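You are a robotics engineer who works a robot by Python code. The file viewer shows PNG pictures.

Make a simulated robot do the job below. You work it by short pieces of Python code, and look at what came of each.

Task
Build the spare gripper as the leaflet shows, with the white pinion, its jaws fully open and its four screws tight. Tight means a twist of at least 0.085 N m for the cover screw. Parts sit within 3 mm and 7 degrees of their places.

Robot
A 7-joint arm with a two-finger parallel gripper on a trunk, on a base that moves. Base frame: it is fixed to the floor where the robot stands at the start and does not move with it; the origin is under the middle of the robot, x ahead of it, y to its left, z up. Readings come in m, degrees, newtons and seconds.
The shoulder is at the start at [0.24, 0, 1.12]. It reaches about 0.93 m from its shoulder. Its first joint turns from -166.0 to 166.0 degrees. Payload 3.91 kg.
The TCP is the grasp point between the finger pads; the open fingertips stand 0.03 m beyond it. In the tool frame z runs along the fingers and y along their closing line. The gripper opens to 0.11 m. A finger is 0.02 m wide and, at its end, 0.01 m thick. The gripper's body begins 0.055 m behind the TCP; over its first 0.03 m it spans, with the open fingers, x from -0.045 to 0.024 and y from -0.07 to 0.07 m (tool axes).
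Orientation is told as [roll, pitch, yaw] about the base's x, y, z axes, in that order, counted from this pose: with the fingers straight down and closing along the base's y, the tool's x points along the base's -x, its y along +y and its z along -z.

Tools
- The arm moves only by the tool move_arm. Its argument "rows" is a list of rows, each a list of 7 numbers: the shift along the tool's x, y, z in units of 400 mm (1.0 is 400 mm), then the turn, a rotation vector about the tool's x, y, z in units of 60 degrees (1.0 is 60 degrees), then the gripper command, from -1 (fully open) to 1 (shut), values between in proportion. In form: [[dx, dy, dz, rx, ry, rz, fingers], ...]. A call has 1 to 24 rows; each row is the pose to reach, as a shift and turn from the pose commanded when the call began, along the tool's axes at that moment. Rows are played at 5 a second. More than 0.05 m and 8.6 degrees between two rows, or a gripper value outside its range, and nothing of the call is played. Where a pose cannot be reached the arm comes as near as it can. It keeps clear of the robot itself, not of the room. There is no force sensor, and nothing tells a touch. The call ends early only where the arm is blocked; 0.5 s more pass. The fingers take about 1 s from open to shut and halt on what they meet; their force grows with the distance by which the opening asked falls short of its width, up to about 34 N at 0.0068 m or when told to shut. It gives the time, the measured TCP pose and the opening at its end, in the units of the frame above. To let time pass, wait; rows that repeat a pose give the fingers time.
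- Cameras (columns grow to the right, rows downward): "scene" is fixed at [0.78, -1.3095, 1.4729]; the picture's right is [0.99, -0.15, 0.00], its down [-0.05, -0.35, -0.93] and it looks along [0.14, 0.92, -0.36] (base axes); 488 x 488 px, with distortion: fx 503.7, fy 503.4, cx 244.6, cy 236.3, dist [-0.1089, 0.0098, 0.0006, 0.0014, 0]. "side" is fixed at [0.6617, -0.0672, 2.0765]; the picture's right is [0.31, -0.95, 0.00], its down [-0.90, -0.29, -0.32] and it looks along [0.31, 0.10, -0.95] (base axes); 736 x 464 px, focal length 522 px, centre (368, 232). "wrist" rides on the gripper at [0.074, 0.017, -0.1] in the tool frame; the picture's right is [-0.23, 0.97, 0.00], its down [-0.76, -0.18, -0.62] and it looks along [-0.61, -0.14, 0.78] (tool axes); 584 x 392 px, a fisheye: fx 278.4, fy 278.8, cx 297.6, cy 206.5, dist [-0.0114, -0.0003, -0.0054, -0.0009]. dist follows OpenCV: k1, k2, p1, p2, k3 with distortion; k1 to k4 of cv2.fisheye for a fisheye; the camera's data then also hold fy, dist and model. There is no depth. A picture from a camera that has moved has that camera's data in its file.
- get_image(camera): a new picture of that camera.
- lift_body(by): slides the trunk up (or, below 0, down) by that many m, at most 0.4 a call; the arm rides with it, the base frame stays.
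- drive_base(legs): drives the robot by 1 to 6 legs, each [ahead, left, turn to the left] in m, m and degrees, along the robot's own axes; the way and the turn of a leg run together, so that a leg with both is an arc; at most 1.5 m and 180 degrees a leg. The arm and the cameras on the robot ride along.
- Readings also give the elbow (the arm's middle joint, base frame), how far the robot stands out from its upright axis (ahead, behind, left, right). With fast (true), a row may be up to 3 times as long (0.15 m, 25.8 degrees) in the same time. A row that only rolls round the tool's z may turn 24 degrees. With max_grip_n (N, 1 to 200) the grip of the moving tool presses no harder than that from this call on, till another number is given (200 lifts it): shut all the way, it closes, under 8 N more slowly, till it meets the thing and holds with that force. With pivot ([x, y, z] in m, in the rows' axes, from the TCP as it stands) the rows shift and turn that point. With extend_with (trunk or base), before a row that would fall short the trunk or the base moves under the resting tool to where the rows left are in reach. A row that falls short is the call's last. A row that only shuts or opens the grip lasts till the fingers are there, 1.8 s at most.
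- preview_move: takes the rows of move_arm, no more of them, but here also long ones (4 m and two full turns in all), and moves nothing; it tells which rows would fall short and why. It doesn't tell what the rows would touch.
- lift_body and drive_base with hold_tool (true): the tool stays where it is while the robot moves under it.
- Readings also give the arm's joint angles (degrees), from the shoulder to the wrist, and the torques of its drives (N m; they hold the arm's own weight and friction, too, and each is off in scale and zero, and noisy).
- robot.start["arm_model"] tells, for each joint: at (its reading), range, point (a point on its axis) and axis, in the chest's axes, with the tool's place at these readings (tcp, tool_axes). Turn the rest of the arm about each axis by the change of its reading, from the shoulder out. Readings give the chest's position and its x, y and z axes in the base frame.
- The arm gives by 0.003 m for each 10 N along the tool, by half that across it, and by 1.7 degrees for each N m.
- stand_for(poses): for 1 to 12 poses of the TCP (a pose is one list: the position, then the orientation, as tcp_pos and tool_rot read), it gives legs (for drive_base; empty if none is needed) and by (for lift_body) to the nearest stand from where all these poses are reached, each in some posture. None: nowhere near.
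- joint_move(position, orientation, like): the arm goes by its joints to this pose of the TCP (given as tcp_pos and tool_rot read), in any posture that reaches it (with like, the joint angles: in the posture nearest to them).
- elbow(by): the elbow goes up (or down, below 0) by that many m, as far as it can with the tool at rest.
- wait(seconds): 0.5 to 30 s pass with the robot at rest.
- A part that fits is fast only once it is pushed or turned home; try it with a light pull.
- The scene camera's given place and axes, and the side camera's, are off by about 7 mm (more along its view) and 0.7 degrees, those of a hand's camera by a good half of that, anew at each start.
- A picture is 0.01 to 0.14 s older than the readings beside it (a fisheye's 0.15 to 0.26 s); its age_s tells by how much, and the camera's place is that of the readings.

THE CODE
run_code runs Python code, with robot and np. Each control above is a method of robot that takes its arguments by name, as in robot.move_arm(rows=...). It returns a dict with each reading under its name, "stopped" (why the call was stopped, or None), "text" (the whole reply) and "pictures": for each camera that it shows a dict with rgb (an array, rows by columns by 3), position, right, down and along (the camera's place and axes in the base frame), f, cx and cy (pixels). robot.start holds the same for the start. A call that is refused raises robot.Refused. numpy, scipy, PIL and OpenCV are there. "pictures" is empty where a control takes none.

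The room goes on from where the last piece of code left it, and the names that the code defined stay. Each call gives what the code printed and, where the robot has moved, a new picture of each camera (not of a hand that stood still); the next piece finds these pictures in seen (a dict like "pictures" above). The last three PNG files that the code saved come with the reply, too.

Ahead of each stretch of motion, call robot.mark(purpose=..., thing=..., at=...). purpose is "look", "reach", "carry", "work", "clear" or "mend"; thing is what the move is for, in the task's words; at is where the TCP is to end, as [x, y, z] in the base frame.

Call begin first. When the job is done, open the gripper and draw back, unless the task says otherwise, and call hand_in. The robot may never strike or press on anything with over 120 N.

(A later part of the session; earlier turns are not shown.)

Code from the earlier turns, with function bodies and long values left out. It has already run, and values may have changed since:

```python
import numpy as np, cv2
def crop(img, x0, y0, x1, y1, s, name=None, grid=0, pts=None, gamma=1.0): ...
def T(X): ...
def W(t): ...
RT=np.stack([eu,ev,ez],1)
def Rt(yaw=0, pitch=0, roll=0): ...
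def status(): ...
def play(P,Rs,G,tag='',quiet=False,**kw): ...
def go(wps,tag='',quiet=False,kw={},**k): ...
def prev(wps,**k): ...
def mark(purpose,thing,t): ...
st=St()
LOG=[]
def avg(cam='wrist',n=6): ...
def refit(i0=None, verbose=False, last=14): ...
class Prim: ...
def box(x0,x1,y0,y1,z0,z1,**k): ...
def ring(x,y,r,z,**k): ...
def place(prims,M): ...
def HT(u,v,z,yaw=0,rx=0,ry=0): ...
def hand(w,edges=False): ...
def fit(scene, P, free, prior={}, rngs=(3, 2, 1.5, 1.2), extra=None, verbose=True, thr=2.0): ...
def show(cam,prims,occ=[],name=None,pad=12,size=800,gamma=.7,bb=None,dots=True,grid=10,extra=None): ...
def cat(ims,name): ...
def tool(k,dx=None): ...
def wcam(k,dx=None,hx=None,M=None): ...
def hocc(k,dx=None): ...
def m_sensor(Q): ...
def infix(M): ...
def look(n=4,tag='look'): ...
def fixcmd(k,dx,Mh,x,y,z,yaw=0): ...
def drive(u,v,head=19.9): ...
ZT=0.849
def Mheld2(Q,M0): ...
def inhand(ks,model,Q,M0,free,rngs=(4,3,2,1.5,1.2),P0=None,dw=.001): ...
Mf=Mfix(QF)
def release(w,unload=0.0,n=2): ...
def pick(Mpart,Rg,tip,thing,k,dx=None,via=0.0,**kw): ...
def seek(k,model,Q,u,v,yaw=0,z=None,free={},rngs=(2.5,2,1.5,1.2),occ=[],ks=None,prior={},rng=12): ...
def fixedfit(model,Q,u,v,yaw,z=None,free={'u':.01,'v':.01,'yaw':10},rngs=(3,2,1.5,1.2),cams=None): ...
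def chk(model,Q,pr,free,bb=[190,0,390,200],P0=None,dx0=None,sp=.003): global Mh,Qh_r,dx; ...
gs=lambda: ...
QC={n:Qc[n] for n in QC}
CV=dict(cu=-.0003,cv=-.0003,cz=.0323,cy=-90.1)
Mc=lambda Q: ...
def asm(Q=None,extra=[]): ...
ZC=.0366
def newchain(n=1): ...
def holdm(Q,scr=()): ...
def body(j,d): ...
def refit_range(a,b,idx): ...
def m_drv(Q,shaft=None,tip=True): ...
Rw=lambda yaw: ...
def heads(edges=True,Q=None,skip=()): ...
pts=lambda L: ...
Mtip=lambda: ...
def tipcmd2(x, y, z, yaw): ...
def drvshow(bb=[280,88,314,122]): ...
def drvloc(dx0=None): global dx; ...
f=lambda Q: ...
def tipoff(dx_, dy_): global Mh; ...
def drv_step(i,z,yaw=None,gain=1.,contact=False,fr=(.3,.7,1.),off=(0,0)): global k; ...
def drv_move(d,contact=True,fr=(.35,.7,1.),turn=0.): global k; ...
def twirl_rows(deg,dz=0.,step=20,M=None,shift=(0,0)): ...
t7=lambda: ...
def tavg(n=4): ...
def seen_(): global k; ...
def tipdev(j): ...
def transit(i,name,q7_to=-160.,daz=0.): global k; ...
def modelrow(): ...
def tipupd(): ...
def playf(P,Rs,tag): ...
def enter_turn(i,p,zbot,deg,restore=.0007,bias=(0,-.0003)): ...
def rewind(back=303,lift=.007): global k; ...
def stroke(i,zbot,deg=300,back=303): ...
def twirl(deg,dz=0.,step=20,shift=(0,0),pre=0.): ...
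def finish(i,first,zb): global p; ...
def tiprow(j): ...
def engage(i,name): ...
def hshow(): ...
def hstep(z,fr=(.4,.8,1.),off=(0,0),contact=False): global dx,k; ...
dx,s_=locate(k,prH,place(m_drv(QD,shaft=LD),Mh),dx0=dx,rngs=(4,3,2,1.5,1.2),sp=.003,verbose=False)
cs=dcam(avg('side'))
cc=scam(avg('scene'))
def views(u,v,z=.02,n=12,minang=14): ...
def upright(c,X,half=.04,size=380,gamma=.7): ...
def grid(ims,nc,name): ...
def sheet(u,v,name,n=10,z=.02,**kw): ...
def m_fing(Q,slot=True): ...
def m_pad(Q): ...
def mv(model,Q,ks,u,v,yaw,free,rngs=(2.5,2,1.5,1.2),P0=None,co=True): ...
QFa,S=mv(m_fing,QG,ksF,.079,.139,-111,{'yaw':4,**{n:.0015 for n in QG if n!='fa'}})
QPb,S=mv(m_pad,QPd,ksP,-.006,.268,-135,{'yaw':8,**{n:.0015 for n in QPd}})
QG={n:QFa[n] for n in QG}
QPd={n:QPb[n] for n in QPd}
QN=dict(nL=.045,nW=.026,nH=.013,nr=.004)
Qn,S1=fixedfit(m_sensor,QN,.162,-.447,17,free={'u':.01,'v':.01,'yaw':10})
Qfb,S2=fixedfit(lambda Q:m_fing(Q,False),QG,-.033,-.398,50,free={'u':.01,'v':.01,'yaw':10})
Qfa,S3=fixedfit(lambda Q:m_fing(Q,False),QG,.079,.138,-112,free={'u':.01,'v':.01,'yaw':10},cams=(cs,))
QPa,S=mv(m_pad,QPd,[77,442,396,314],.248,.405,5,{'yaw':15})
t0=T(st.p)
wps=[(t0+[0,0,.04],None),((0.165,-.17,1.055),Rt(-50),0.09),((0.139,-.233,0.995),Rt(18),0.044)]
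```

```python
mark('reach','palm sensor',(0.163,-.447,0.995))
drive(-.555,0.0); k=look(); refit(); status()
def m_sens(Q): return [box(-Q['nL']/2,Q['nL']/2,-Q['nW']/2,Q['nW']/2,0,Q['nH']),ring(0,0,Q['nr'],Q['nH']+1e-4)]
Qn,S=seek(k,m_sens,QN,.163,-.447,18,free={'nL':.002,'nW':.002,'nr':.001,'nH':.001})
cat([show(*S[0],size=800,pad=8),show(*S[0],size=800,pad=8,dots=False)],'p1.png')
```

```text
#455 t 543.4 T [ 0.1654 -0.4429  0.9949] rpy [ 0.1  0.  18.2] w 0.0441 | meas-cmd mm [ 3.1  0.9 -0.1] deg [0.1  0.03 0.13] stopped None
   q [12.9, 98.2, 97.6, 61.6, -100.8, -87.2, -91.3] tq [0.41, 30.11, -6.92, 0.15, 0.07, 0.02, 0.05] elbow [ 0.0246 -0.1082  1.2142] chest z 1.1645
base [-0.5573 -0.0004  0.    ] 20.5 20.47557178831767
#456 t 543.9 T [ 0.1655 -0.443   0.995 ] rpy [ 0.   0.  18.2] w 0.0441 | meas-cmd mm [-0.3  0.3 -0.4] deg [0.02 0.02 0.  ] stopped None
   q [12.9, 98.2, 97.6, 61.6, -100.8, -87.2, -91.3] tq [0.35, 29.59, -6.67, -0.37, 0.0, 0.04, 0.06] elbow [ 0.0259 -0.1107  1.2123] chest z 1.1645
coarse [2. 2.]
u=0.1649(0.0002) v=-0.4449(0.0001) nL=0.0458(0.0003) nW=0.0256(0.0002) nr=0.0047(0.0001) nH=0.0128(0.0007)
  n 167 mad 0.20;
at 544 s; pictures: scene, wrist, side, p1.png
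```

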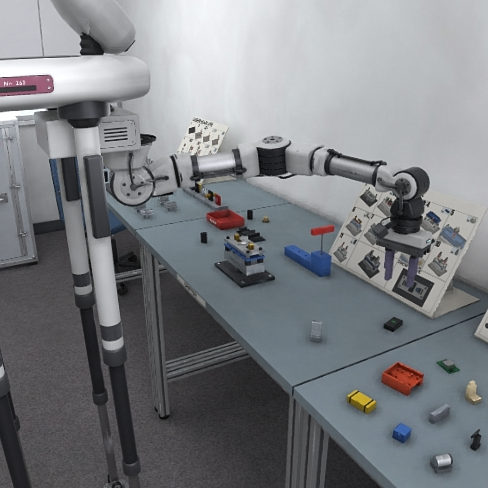

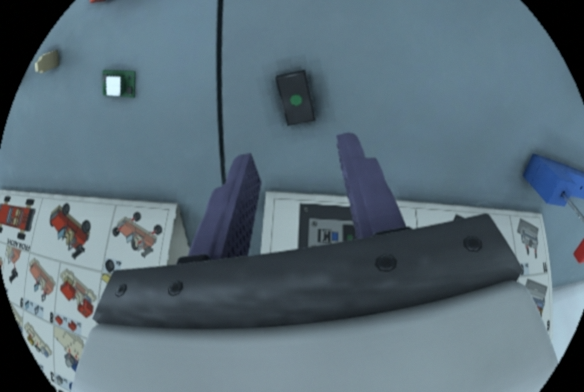

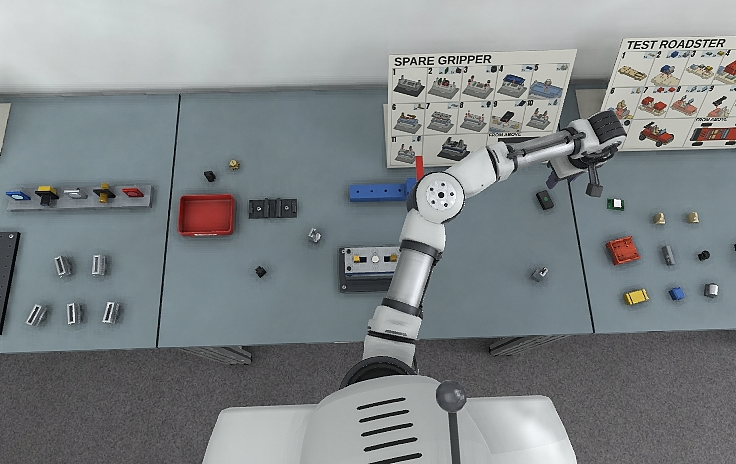

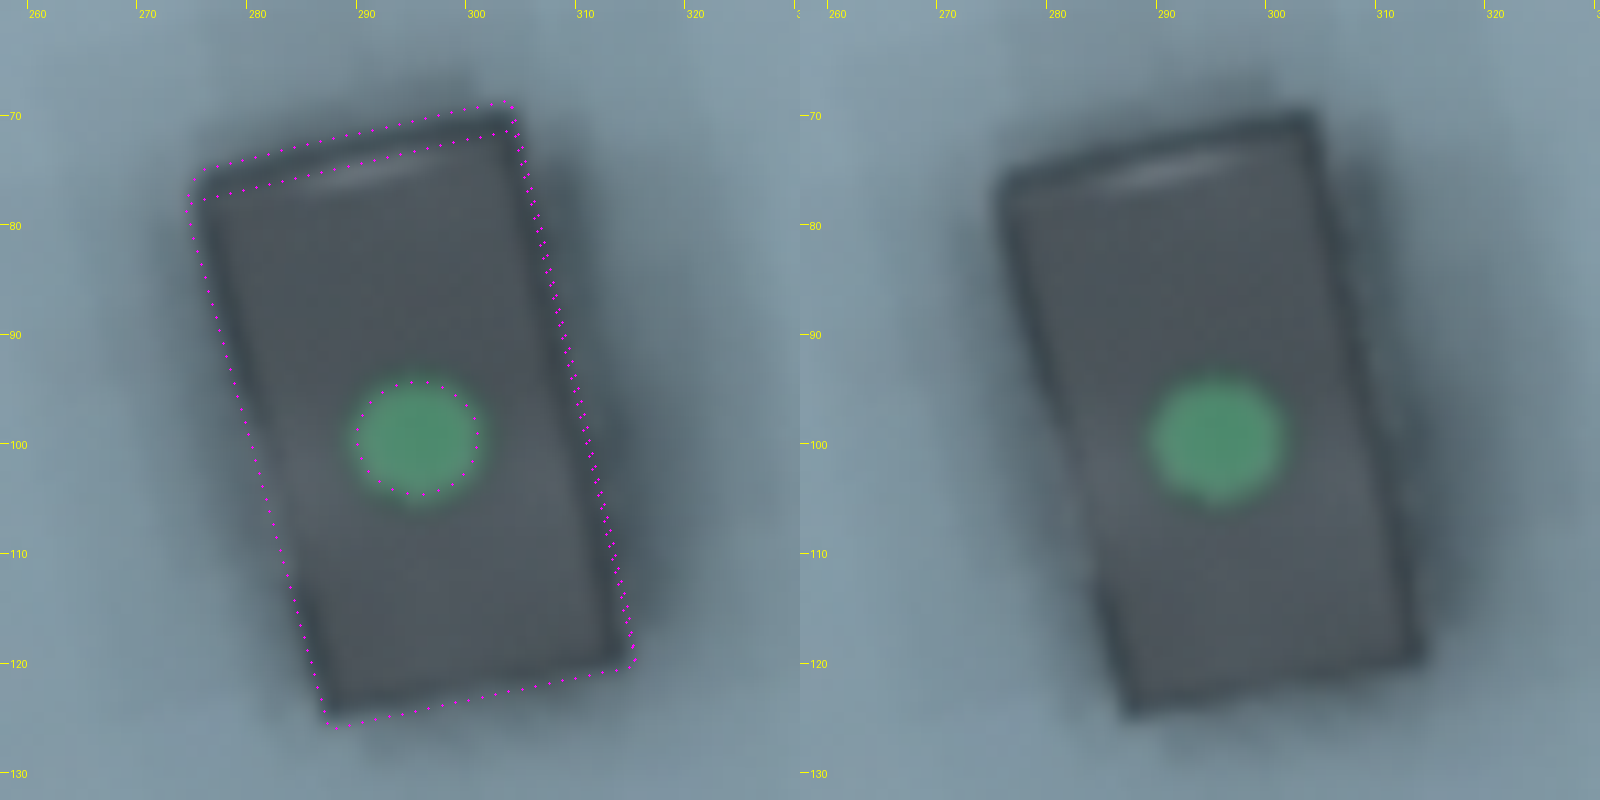

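```python
Qn,S=seek(k,m_sens,{n:Qn[n] for n in QN},Qn['u'],Qn['v'],18,free={'yaw':4,'nL':.002,'nW':.002,'nr':.001,'nH':.001},rng=0)
QN={n:Qn[n] for n in QN}; Mp=HT(Qn['u'],Qn['v'],ZT,Qn['yaw']); kS=k
M0=pick(Mp,Rt(Qn['yaw']),(Qn['u'],Qn['v'],ZT+.0035),'palm sensor',k); LOG[-1]['contact']=True
k=len(LOG)-1; avg(n=4)
Qh_r,s1=inhand([k],m_sens,QN,M0,{'gx':.002,'gy':.002,'gz':.002,'gc':2},rngs=(4,3,2,1.5,1.2)); Mh=Mheld2(Qh_r,M0)
cat([show(*s1[0],size=800,pad=8),show(*s1[0],size=800,pad=8,dots=False)],'p1.png')
```

```text
u=0.1650(0.0002) v=-0.4449(0.0001) yaw=17.2235(0.2666) nL=0.0459(0.0003) nW=0.0256(0.0002) nr=0.0048(0.0001) nH=0.0126(0.0007)
  n 167 mad 0.18;
#458 t 546.6 T [ 0.1643 -0.444   0.8824] rpy [ 0.   0.  17.2] w 0.0255 | meas-cmd mm [-0.7  0.9 -0.1] deg [ 0.    0.   -0.02] stopped None
   q [13.8, 88.1, 100.1, 60.2, -93.4, -80.3, -90.5] tq [0.77, 30.04, -7.17, 0.72, 0.01, 0.0, 0.06] elbow [ 0.0285 -0.1139  1.149 ] chest z 1.1645
gx=0.0013(0.0001) gy=-0.0002(0.0001) gz=-0.0012(0.0002) gc=0.0384(0.1667)
  n 202 mad 0.20;
at 547 s; pictures: scene, wrist, side, p1.png
```

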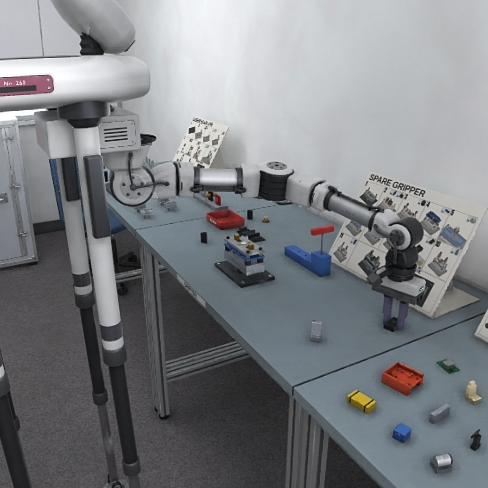

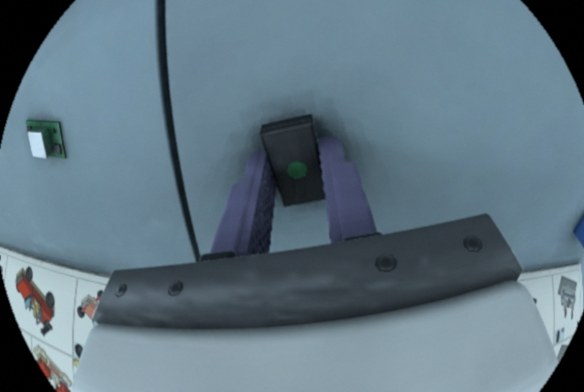

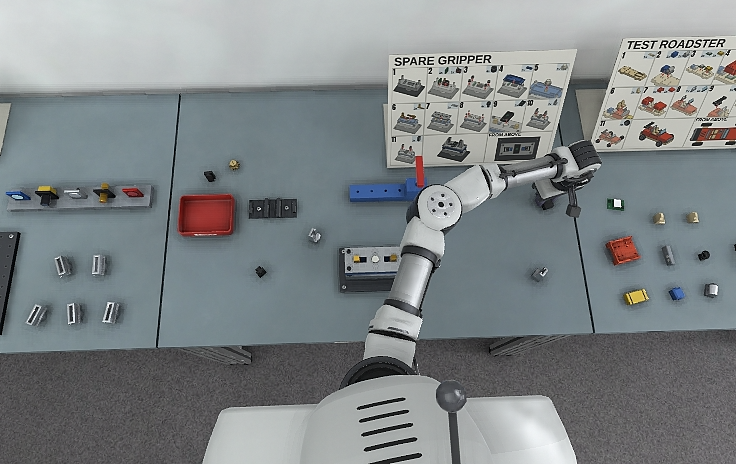

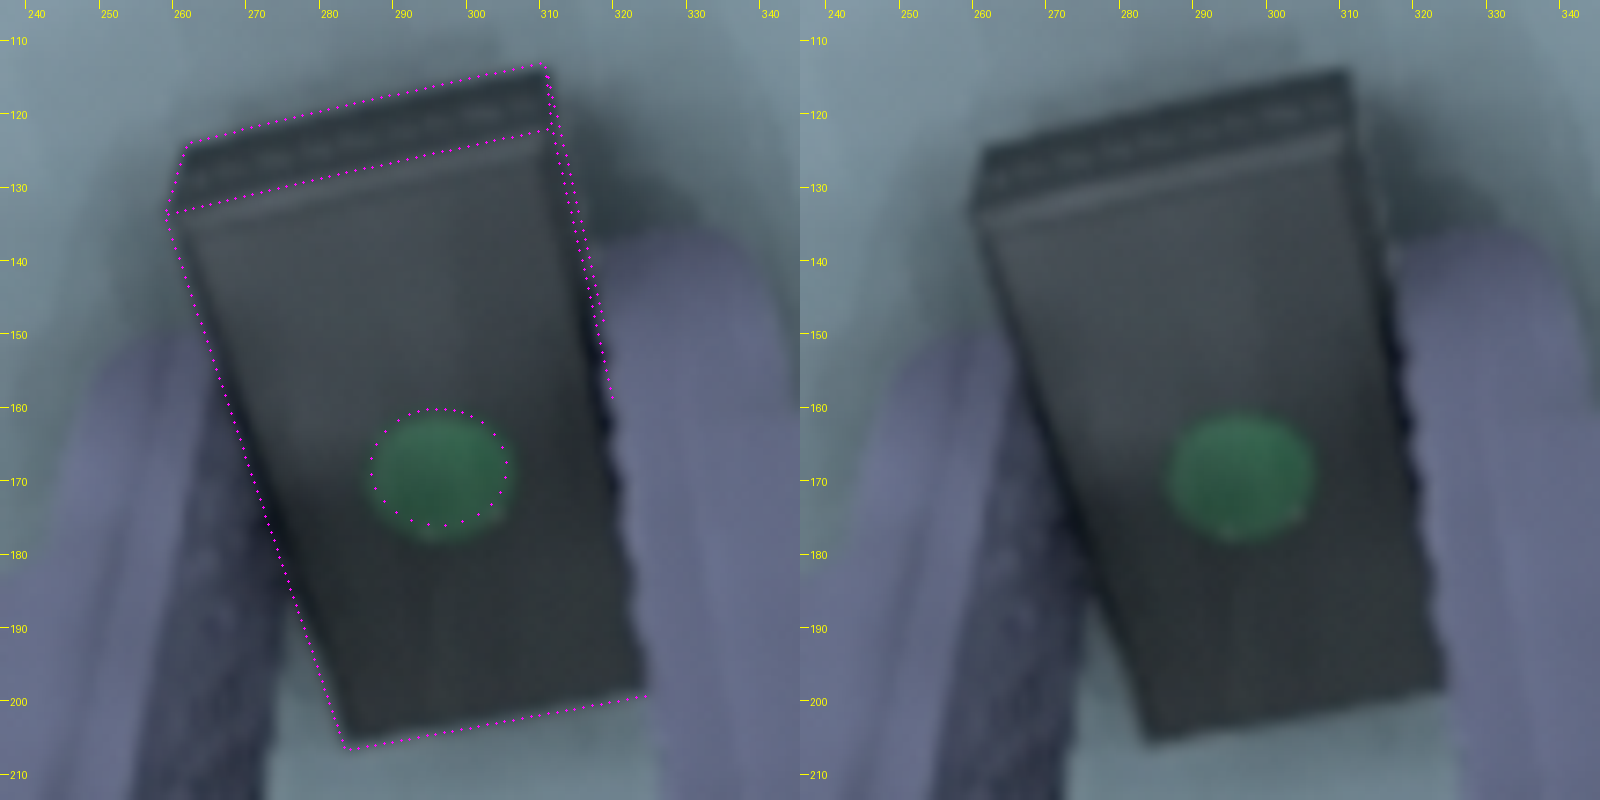

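```python
def m_sens(Q):
    L,Wd,h,c=Q['nL']/2,Q['nW']/2,Q['nH'],Q['nc']; l=lambda a,z:[[-L+a,-Wd+a,z],[L-a,-Wd+a,z],[L-a,Wd-a,z],[-L+a,Wd-a,z]]
    return [box(-L,L,-Wd,Wd,0,h),Prim(l(0,h),l(c,h+c),use=''),ring(0,0,Q['nr'],h+Q['nd'])]
QN.update(nc=.0012,nd=.0018,nH=.0118,nr=.005,nW=.026,nL=.046); kG=k
f=lambda Q:[(wcam(kS),place(m_sens(Q),HT(Q['u'],Q['v'],Q['z'],Q['yaw'])),hocc(kS)),(wcam(kG,M=np.eye(4)),place(m_sens(Q),Mheld2(Q,M0)),hand(LOG[kG]['w']+.001))]
Qo=fit(f,{**QN,**gs(),'u':Qn['u'],'v':Qn['v'],'z':ZT,'yaw':Qn['yaw']},{'u':.002,'v':.002,'z':.002,'yaw':2,'gx':.002,'gy':.002,'gz':.002,'gc':2,'nL':.002,'nH':.002,'nd':.001,'nr':.001},rngs=(2.5,2,1.5,1.2))
QN={n:Qo[n] for n in QN}; Qh_r=Qo; Mh=Mheld2(Qo,M0)
cat([show(*s,size=800,pad=8) for s in f(Qo)],'p1.png')
tS,RS=fixcmd(k,None,Mh,0,0,ZC+.013,0); t0=T(st.p); print(tS)
wps=[(t0+[0,0,.06],None),((0.05,-.2,1.01),Rt(8)),(tS+[0,0,.03],RS),(tS,RS)]
prev(wps,blend=.04)
```

```text
u=0.1652(0.0002) v=-0.4450(0.0001) z=0.8479(0.0009) yaw=17.2100(0.2644) gx=0.0013(0.0002) gy=-0.0000(0.0001) gz=-0.0011(0.0005) gc=0.1812(0.1679) nL=0.0459(0.0002) nH=0.0124(0.0002) nd=0.0017(0.0002) nr=0.0049(0.0001)
  n 163 mad 0.11;  n 203 mad 0.11;
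[-0.0058 -0.0069  0.9865]
17 rows; every row is in reach
at 547 s; pictures: scene, wrist, side, p1.png
```

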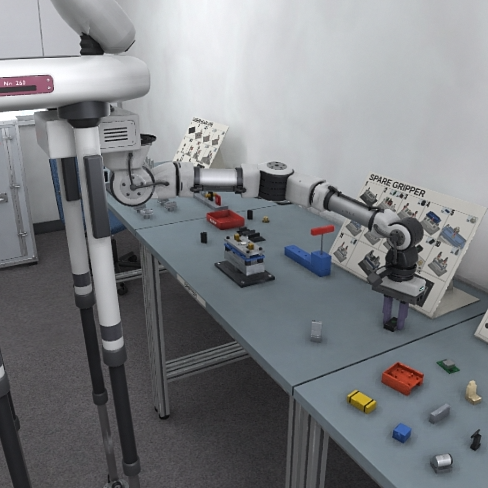

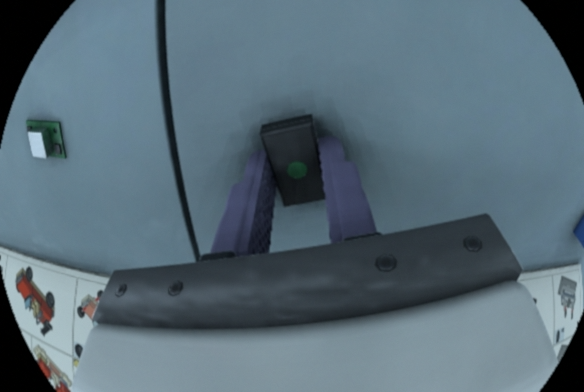

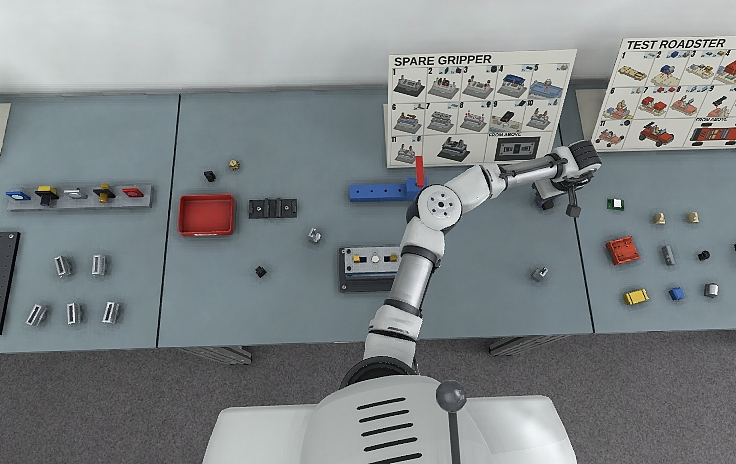

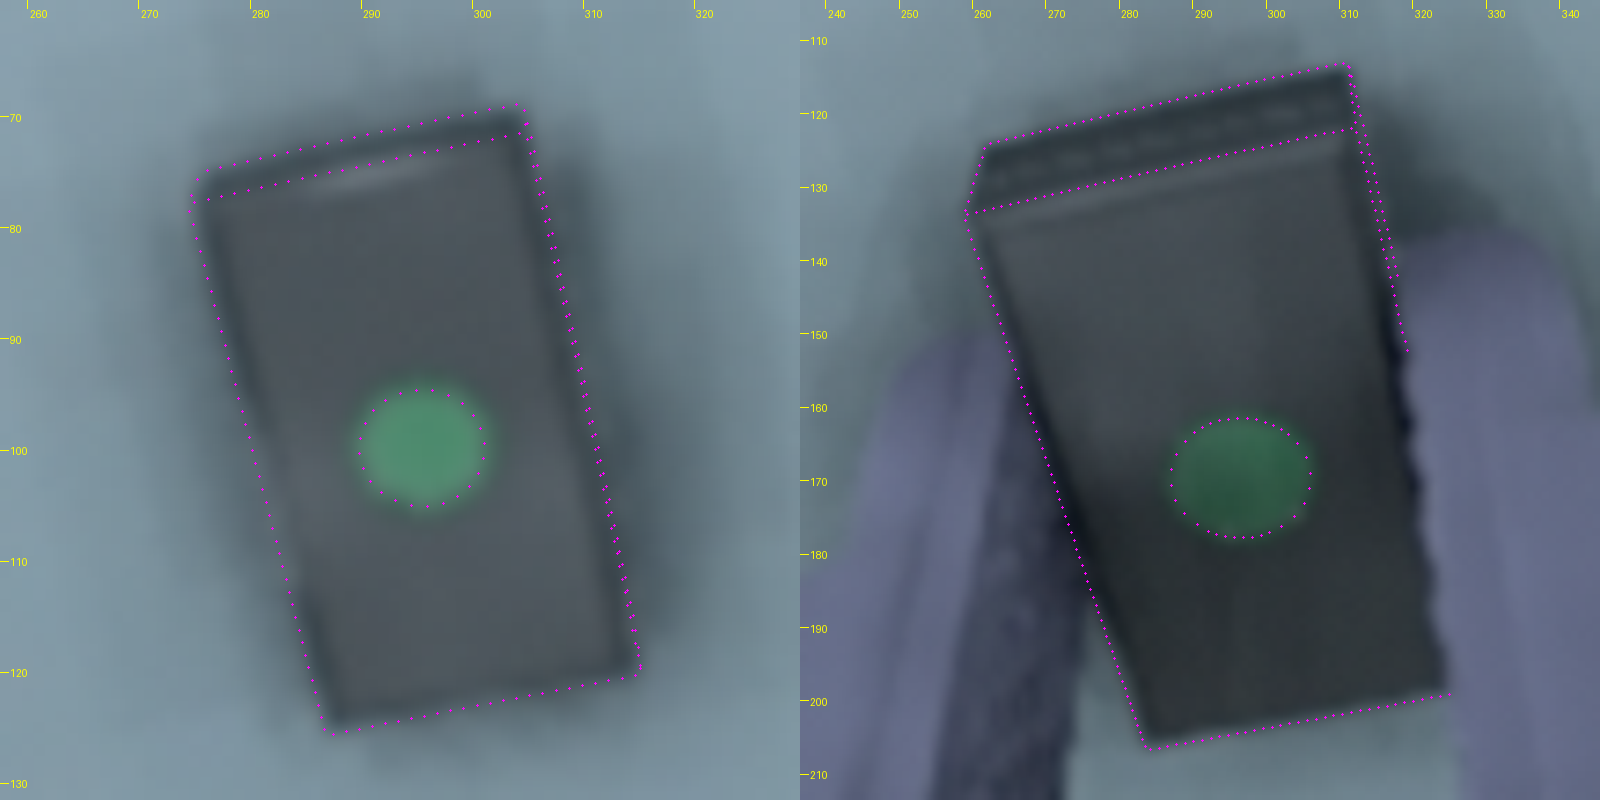

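```python
mark('carry','palm sensor',tS); go(wps,'carry',blend=.04); k=look(); refit()
prA=asm(extra=heads()); FH={'gx':.001,'gy':.001,'gz':.0005,'gc':1}
chk(m_sens,QN,prA,FH,bb=[190,60,400,230],P0=gs())
```

```text
#459 t 550.4 T [-0.0053 -0.007   0.9855] rpy [ 0.3  0.1 -0.2] w 0.0255 | meas-cmd mm [ 0.5 -0.1 -1. ] deg [0.3  0.1  0.06] stopped None
   q [-68.5, 100.4, 88.1, 140.4, -98.3, -83.5, -70.8] tq [0.2, 16.06, -6.69, 0.21, 0.02, 0.07, 0.01] elbow [-0.1538  0.3189  1.2265] chest z 1.1615
gx=0.0012(0.0001) gy=-0.0000(0.0001) gz=-0.0009(0.0002) gc=0.0412(0.1636)
  n 201 mad 0.20;
coarse [0.5 2. ]
dx460=-0.0009(0.0001) dy460=-0.0008(0.0001) dz460=-0.0013(0.0001) ra460=0.5574(0.0753) rb460=0.0605(0.0717) rc460=0.0646(0.0409)
  n 576 mad 0.11;
(array([-0.96, -0.86, 48.44]), array([ 0.58,  0.12, -0.07])) [ 0.3 -0. ] zerr -0.7
at 551 s; pictures: scene, wrist, side
```

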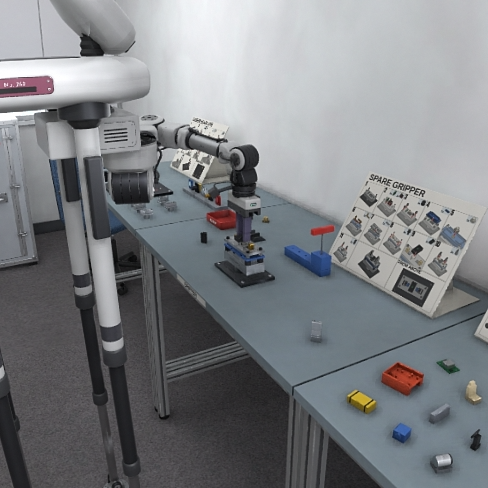

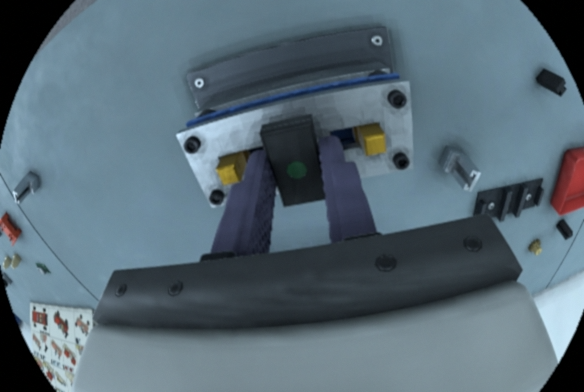

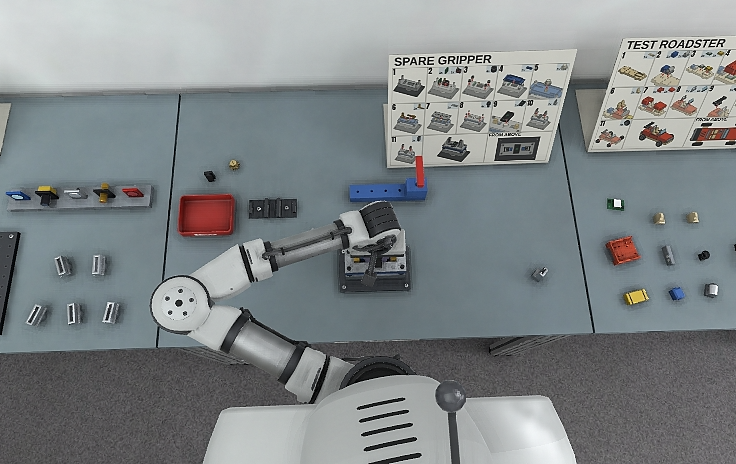

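```python
print(np.round(Mc(CV),4),{n:round(float(x),4) for n,x in QC.items()})
cxy=Mc(CV)[:2,3]; cyaw=np.degrees(np.arctan2(Mc(CV)[1,0],Mc(CV)[0,0]))
def pstep(x,y,z,yaw,fr=(.4,.8,1.),gain=1.,contact=False,keepR=False):
    global k
    cur=infix(tool(k,dx)@Mh)[0]/1000
    t,R=fixcmd(k,dx,Mh,cur[0]+(x-cur[0])*gain,cur[1]+(y-cur[1])*gain,z,yaw); t0=T(st.p)
    if keepR: R=st.R.copy(); t=t0+RT.T@Mf[:3,:3]@np.array([(x-cur[0])*gain,(y-cur[1])*gain,z-cur[2]])
    play([W(np.r_[t[:2],t0[2]+(t[2]-t0[2])*a_]) for a_ in fr],[R]*len(fr),[st.g]*len(fr),'align'); LOG[-1]['contact']=contact
    k=look(); LOG[-1]['contact']=contact
pstep(*cxy,ZC+.008,cyaw)
chk(m_sens,QN,prA,FH,bb=[200,50,390,240],P0=gs(),dx0=dx)
```

```text
[[ 0.0005  1.      0.     -0.0001]
 [-1.      0.0005  0.     -0.0001]
 [ 0.      0.      1.      0.0326]
 [ 0.      0.      0.      1.    ]] {'cL': 0.069, 'cW': 0.029, 'ct': 0.004, 'ch': 0.0036, 'cc': 0.0091, 's0': 0.0197, 's1': 0.0488, 'sw': 0.007, 'pu': 0.0171, 'pr': 0.002, 'ph': 0.0065}
Traceback (most recent call last):
  File "code197", line 10, in <module>
    pstep(*cxy,ZC+.008,cyaw)
    ~~~~~^^^^^^^^^^^^^^^^^^^
  File "code197", line 8, in pstep
    play([W(np.r_[t[:2],t0[2]+(t[2]-t0[2])*a_]) for a_ in fr],[R]*len(fr),[st.g]*len(fr),'align'); LOG[-1]['contact']=contact
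    ~~~~^^^^^^^^^^^^^^^^^^^^^^^^^^^^^^^^^^^^^^^^^^^^^^^^^^^^^^^^^^^^^^^^^^^^^^^^^^^^^^^^^^^^^^^^^
Refused: row 1 steps farther than a row can; nothing moved
at 551 s; pictures: scene, wrist, side
```

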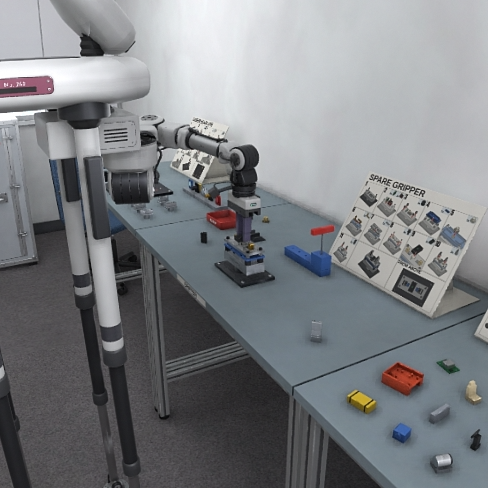

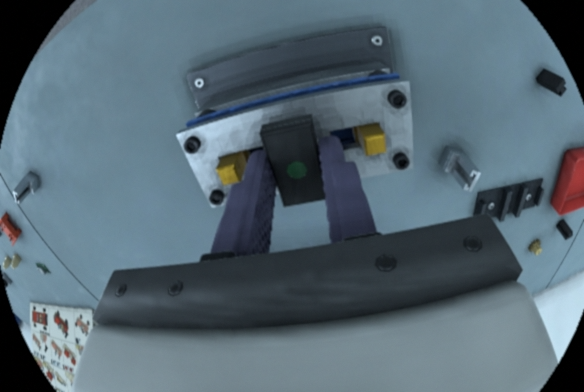

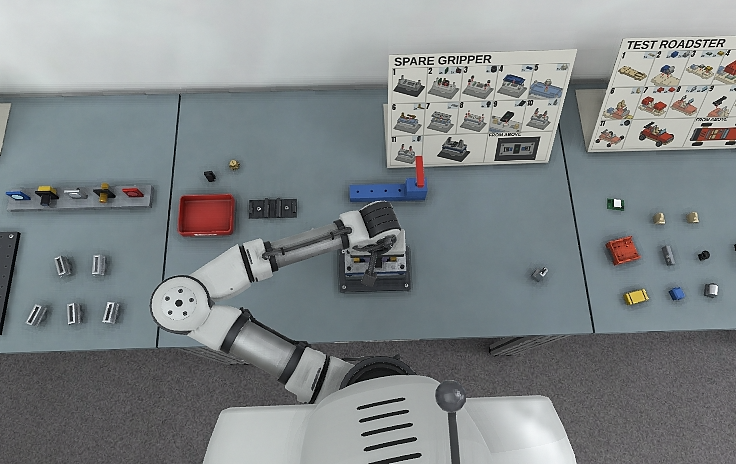

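```python
pstep(*cxy,ZC+.008,0)
chk(m_sens,QN,prA,FH,bb=[200,50,390,240],P0=gs(),dx0=dx)
```

```text
#461 t 551.8 T [-0.0058 -0.0059  0.9826] rpy [-0.6  0.1 -0.2] w 0.0255 | meas-cmd mm [-0.9  0.3  0.1] deg [-0.04  0.16 -0.01] stopped None
   q [-69.1, 99.8, 88.4, 140.5, -97.6, -83.0, -70.3] tq [0.69, 15.64, -6.08, 0.39, 0.11, 0.14, 0.03] elbow [-0.1561  0.3228  1.224 ] chest z 1.1615
gx=0.0012(0.0001) gy=-0.0000(0.0001) gz=-0.0008(0.0002) gc=-0.0547(0.1605)
  n 204 mad 0.20;
dx462=-0.0013(0.0001) dy462=-0.0007(0.0001) dz462=-0.0007(0.0001) ra462=0.5165(0.0717) rb462=-0.0689(0.0700) rc462=0.0126(0.0396)
  n 582 mad 0.11;
(array([-0.46, -0.08, 45.21]), array([-0.04, -0.13, -0.15])) [0.2 0.2] zerr -0.1
at 552 s; pictures: scene, wrist, side, p1.png
```

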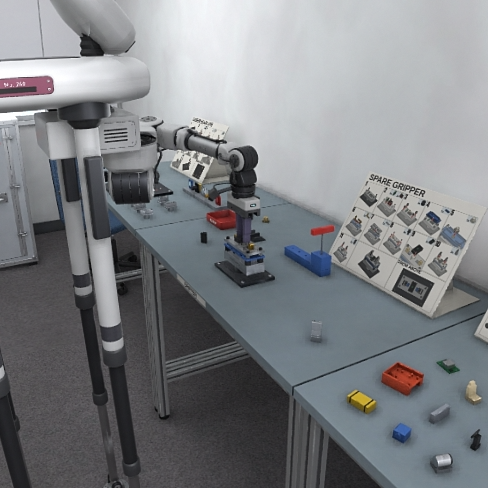

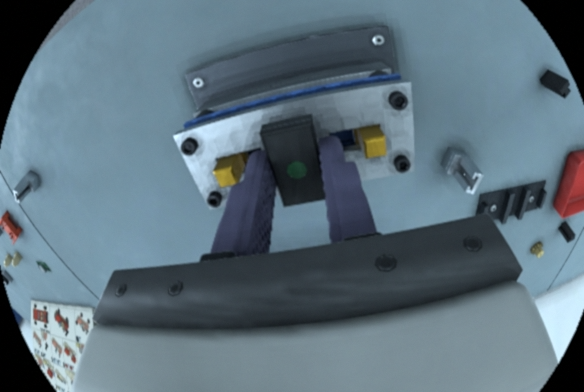

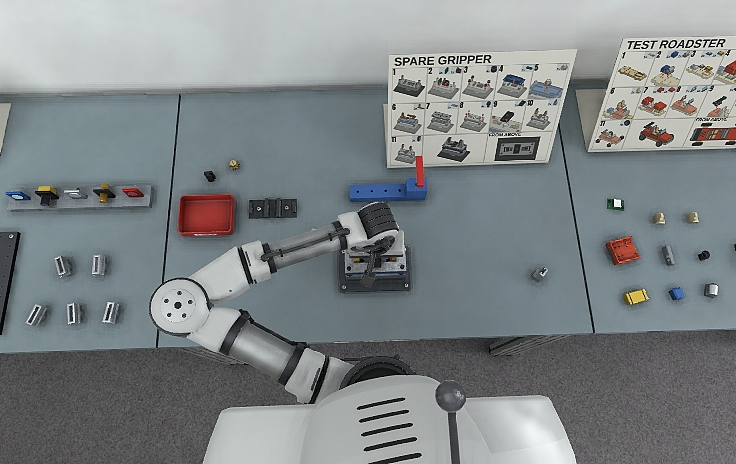

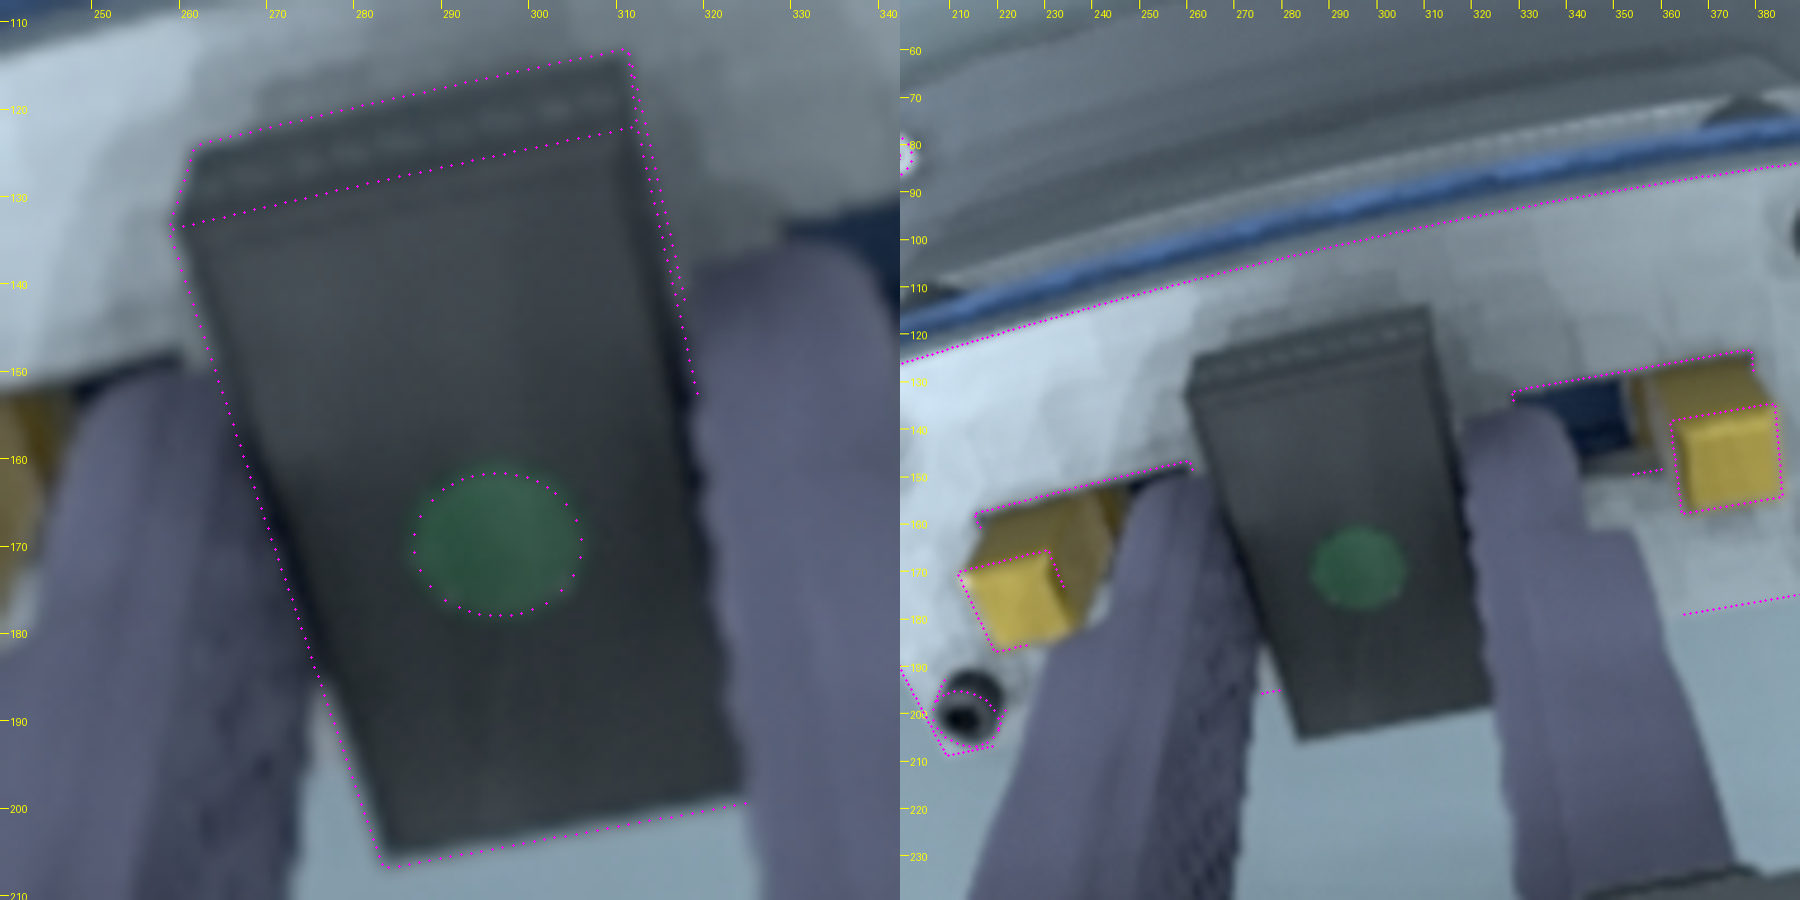

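```python
mark('work','palm sensor',T(st.p)+[0,0,-.009])
pstep(*cxy,ZC+.0015,0,keepR=True,contact=True,fr=(.3,.6,.85,1.))
chk(m_sens,QN,prA,FH,bb=[200,50,390,240],P0=gs(),dx0=dx)
```

```text
#463 t 553.4 T [-0.0043 -0.0052  0.9778] rpy [-0.4  0.1  0.1] w 0.0255 | meas-cmd mm [0.2 1.  2.4] deg [0.16 0.16 0.29] stopped None
   q [-68.8, 99.4, 89.4, 140.4, -96.6, -82.7, -70.7] tq [1.26, 15.68, -5.73, -0.17, 0.17, 0.35, 0.04] elbow [-0.1564  0.3214  1.2214] chest z 1.1616
gx=0.0012(0.0001) gy=-0.0000(0.0001) gz=-0.0008(0.0002) gc=0.0012(0.1600)
  n 205 mad 0.20;
dx464=-0.0013(0.0001) dy464=-0.0010(0.0001) dz464=0.0010(0.0001) ra464=0.4693(0.0707) rb464=-0.1251(0.0665) rc464=0.2027(0.0401)
  n 585 mad 0.11;
(array([-0.11, -0.35, 39.79]), array([-0.09, -0.19,  0.1 ])) [-0.3  0.1] zerr 1.9
at 554 s; pictures: scene, wrist, side, p1.png
```

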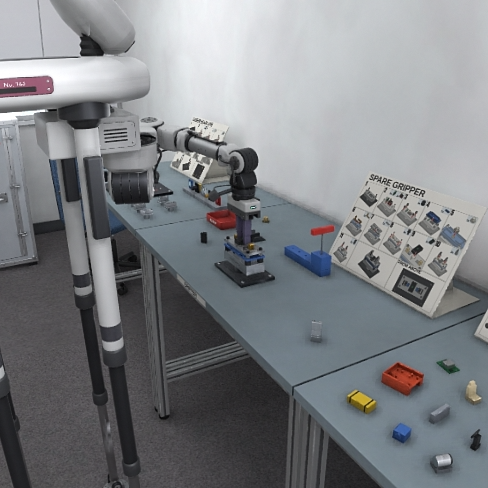

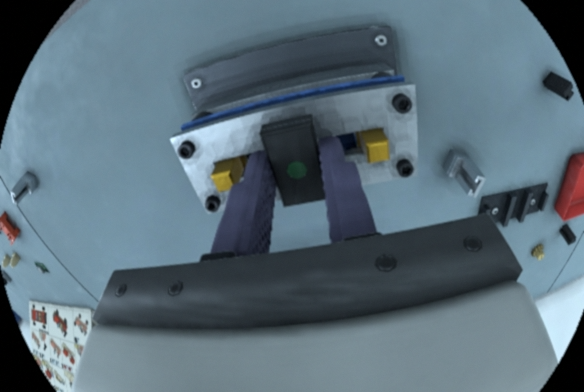

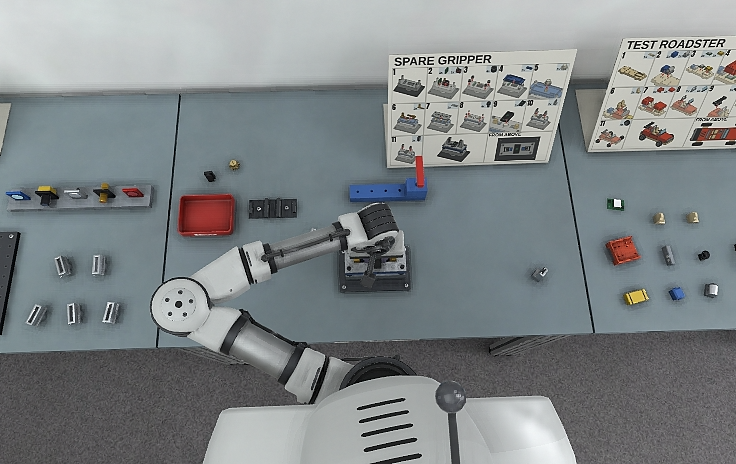

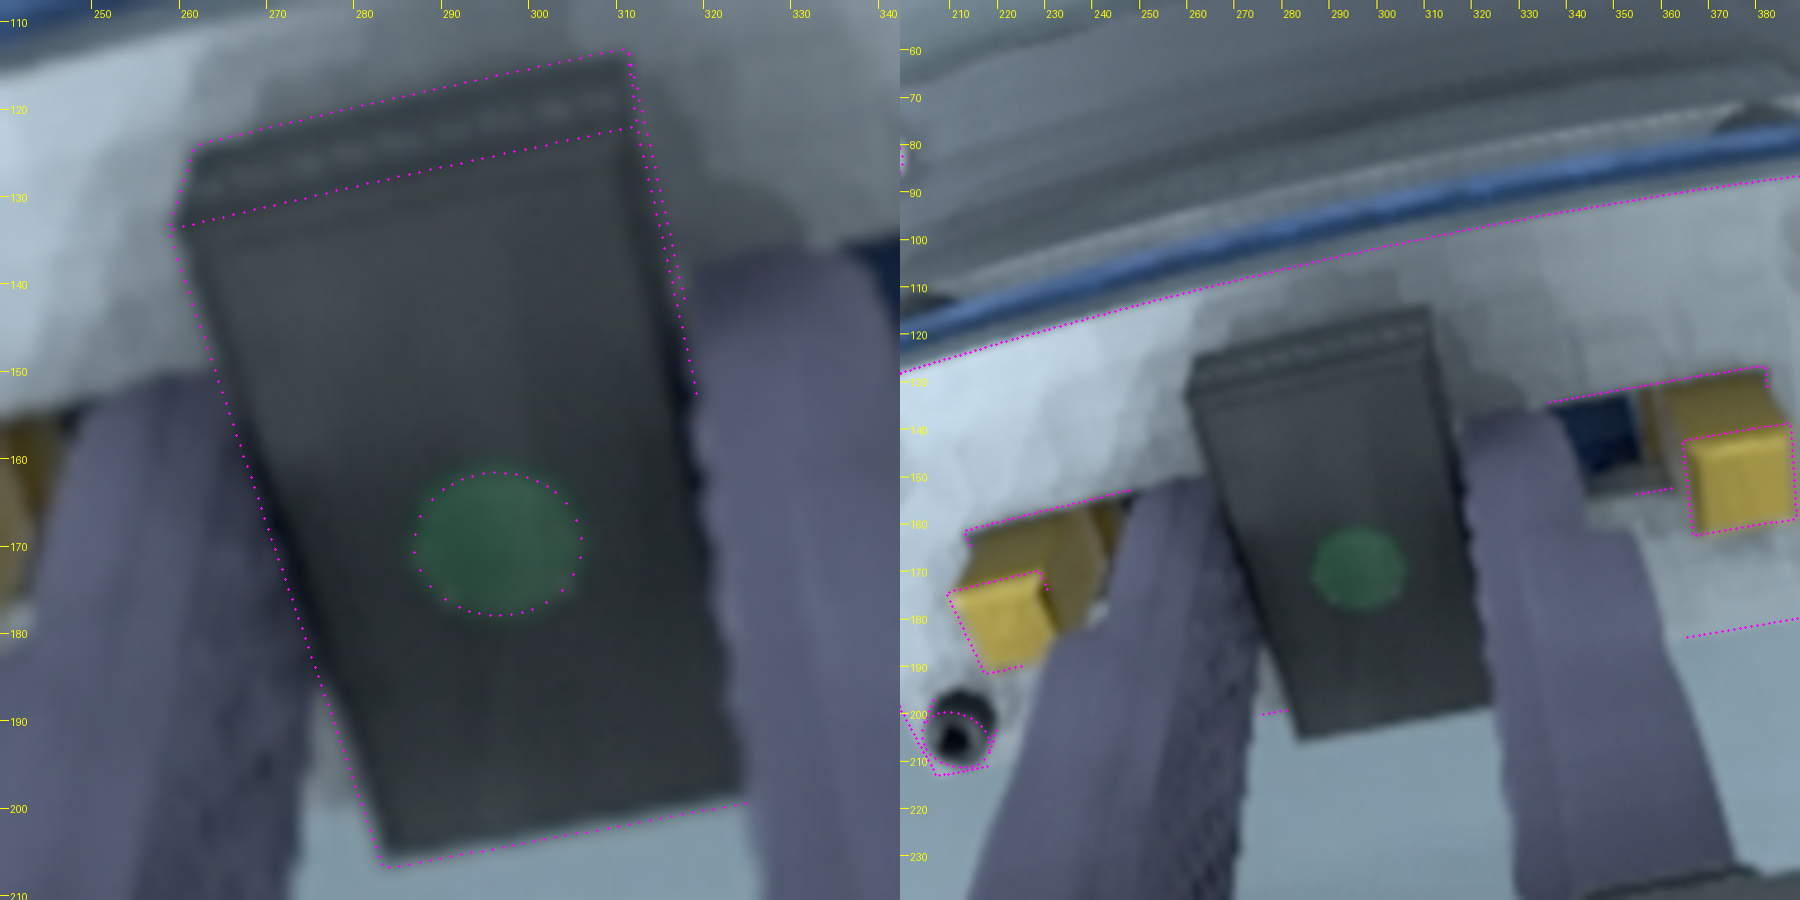

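```python
def press(d,fr=(.35,.7,1.),dxy=(0,0)):
    global k
    t0=T(st.p); play([W(t0+[dxy[0],dxy[1],-d*a]) for a in fr],[st.R]*len(fr),[st.g]*len(fr),'press'); LOG[-1]['contact']=True
    k=look(); LOG[-1]['contact']=True
press(.0045)
chk(m_sens,QN,prA,FH,bb=[200,50,390,240],P0=gs(),dx0=dx)
```

```text
#465 t 554.7 T [-0.0048 -0.0052  0.973 ] rpy [-0.5 -0.   0.1] w 0.0255 | meas-cmd mm [-0.3  1.1  2.1] deg [0.06 0.06 0.29] stopped None
   q [-68.8, 99.1, 90.1, 140.5, -95.8, -82.4, -70.8] tq [1.64, 14.93, -4.44, -0.24, 0.07, 0.14, 0.1] elbow [-0.1579  0.3237  1.218 ] chest z 1.1615
gx=0.0011(0.0001) gy=0.0000(0.0001) gz=-0.0008(0.0002) gc=0.0147(0.1621)
  n 201 mad 0.20;
dx466=-0.0008(0.0000) dy466=-0.0009(0.0001) dz466=0.0014(0.0001) ra466=0.4164(0.0711) rb466=-0.1477(0.0684) rc466=0.2058(0.0399)
  n 600 mad 0.12;
(array([ 0.4 , -0.31, 35.74]), array([-0.14, -0.21,  0.11])) [-0.3  0.1] zerr 1.9
at 555 s; pictures: scene, wrist, side, p1.png
```

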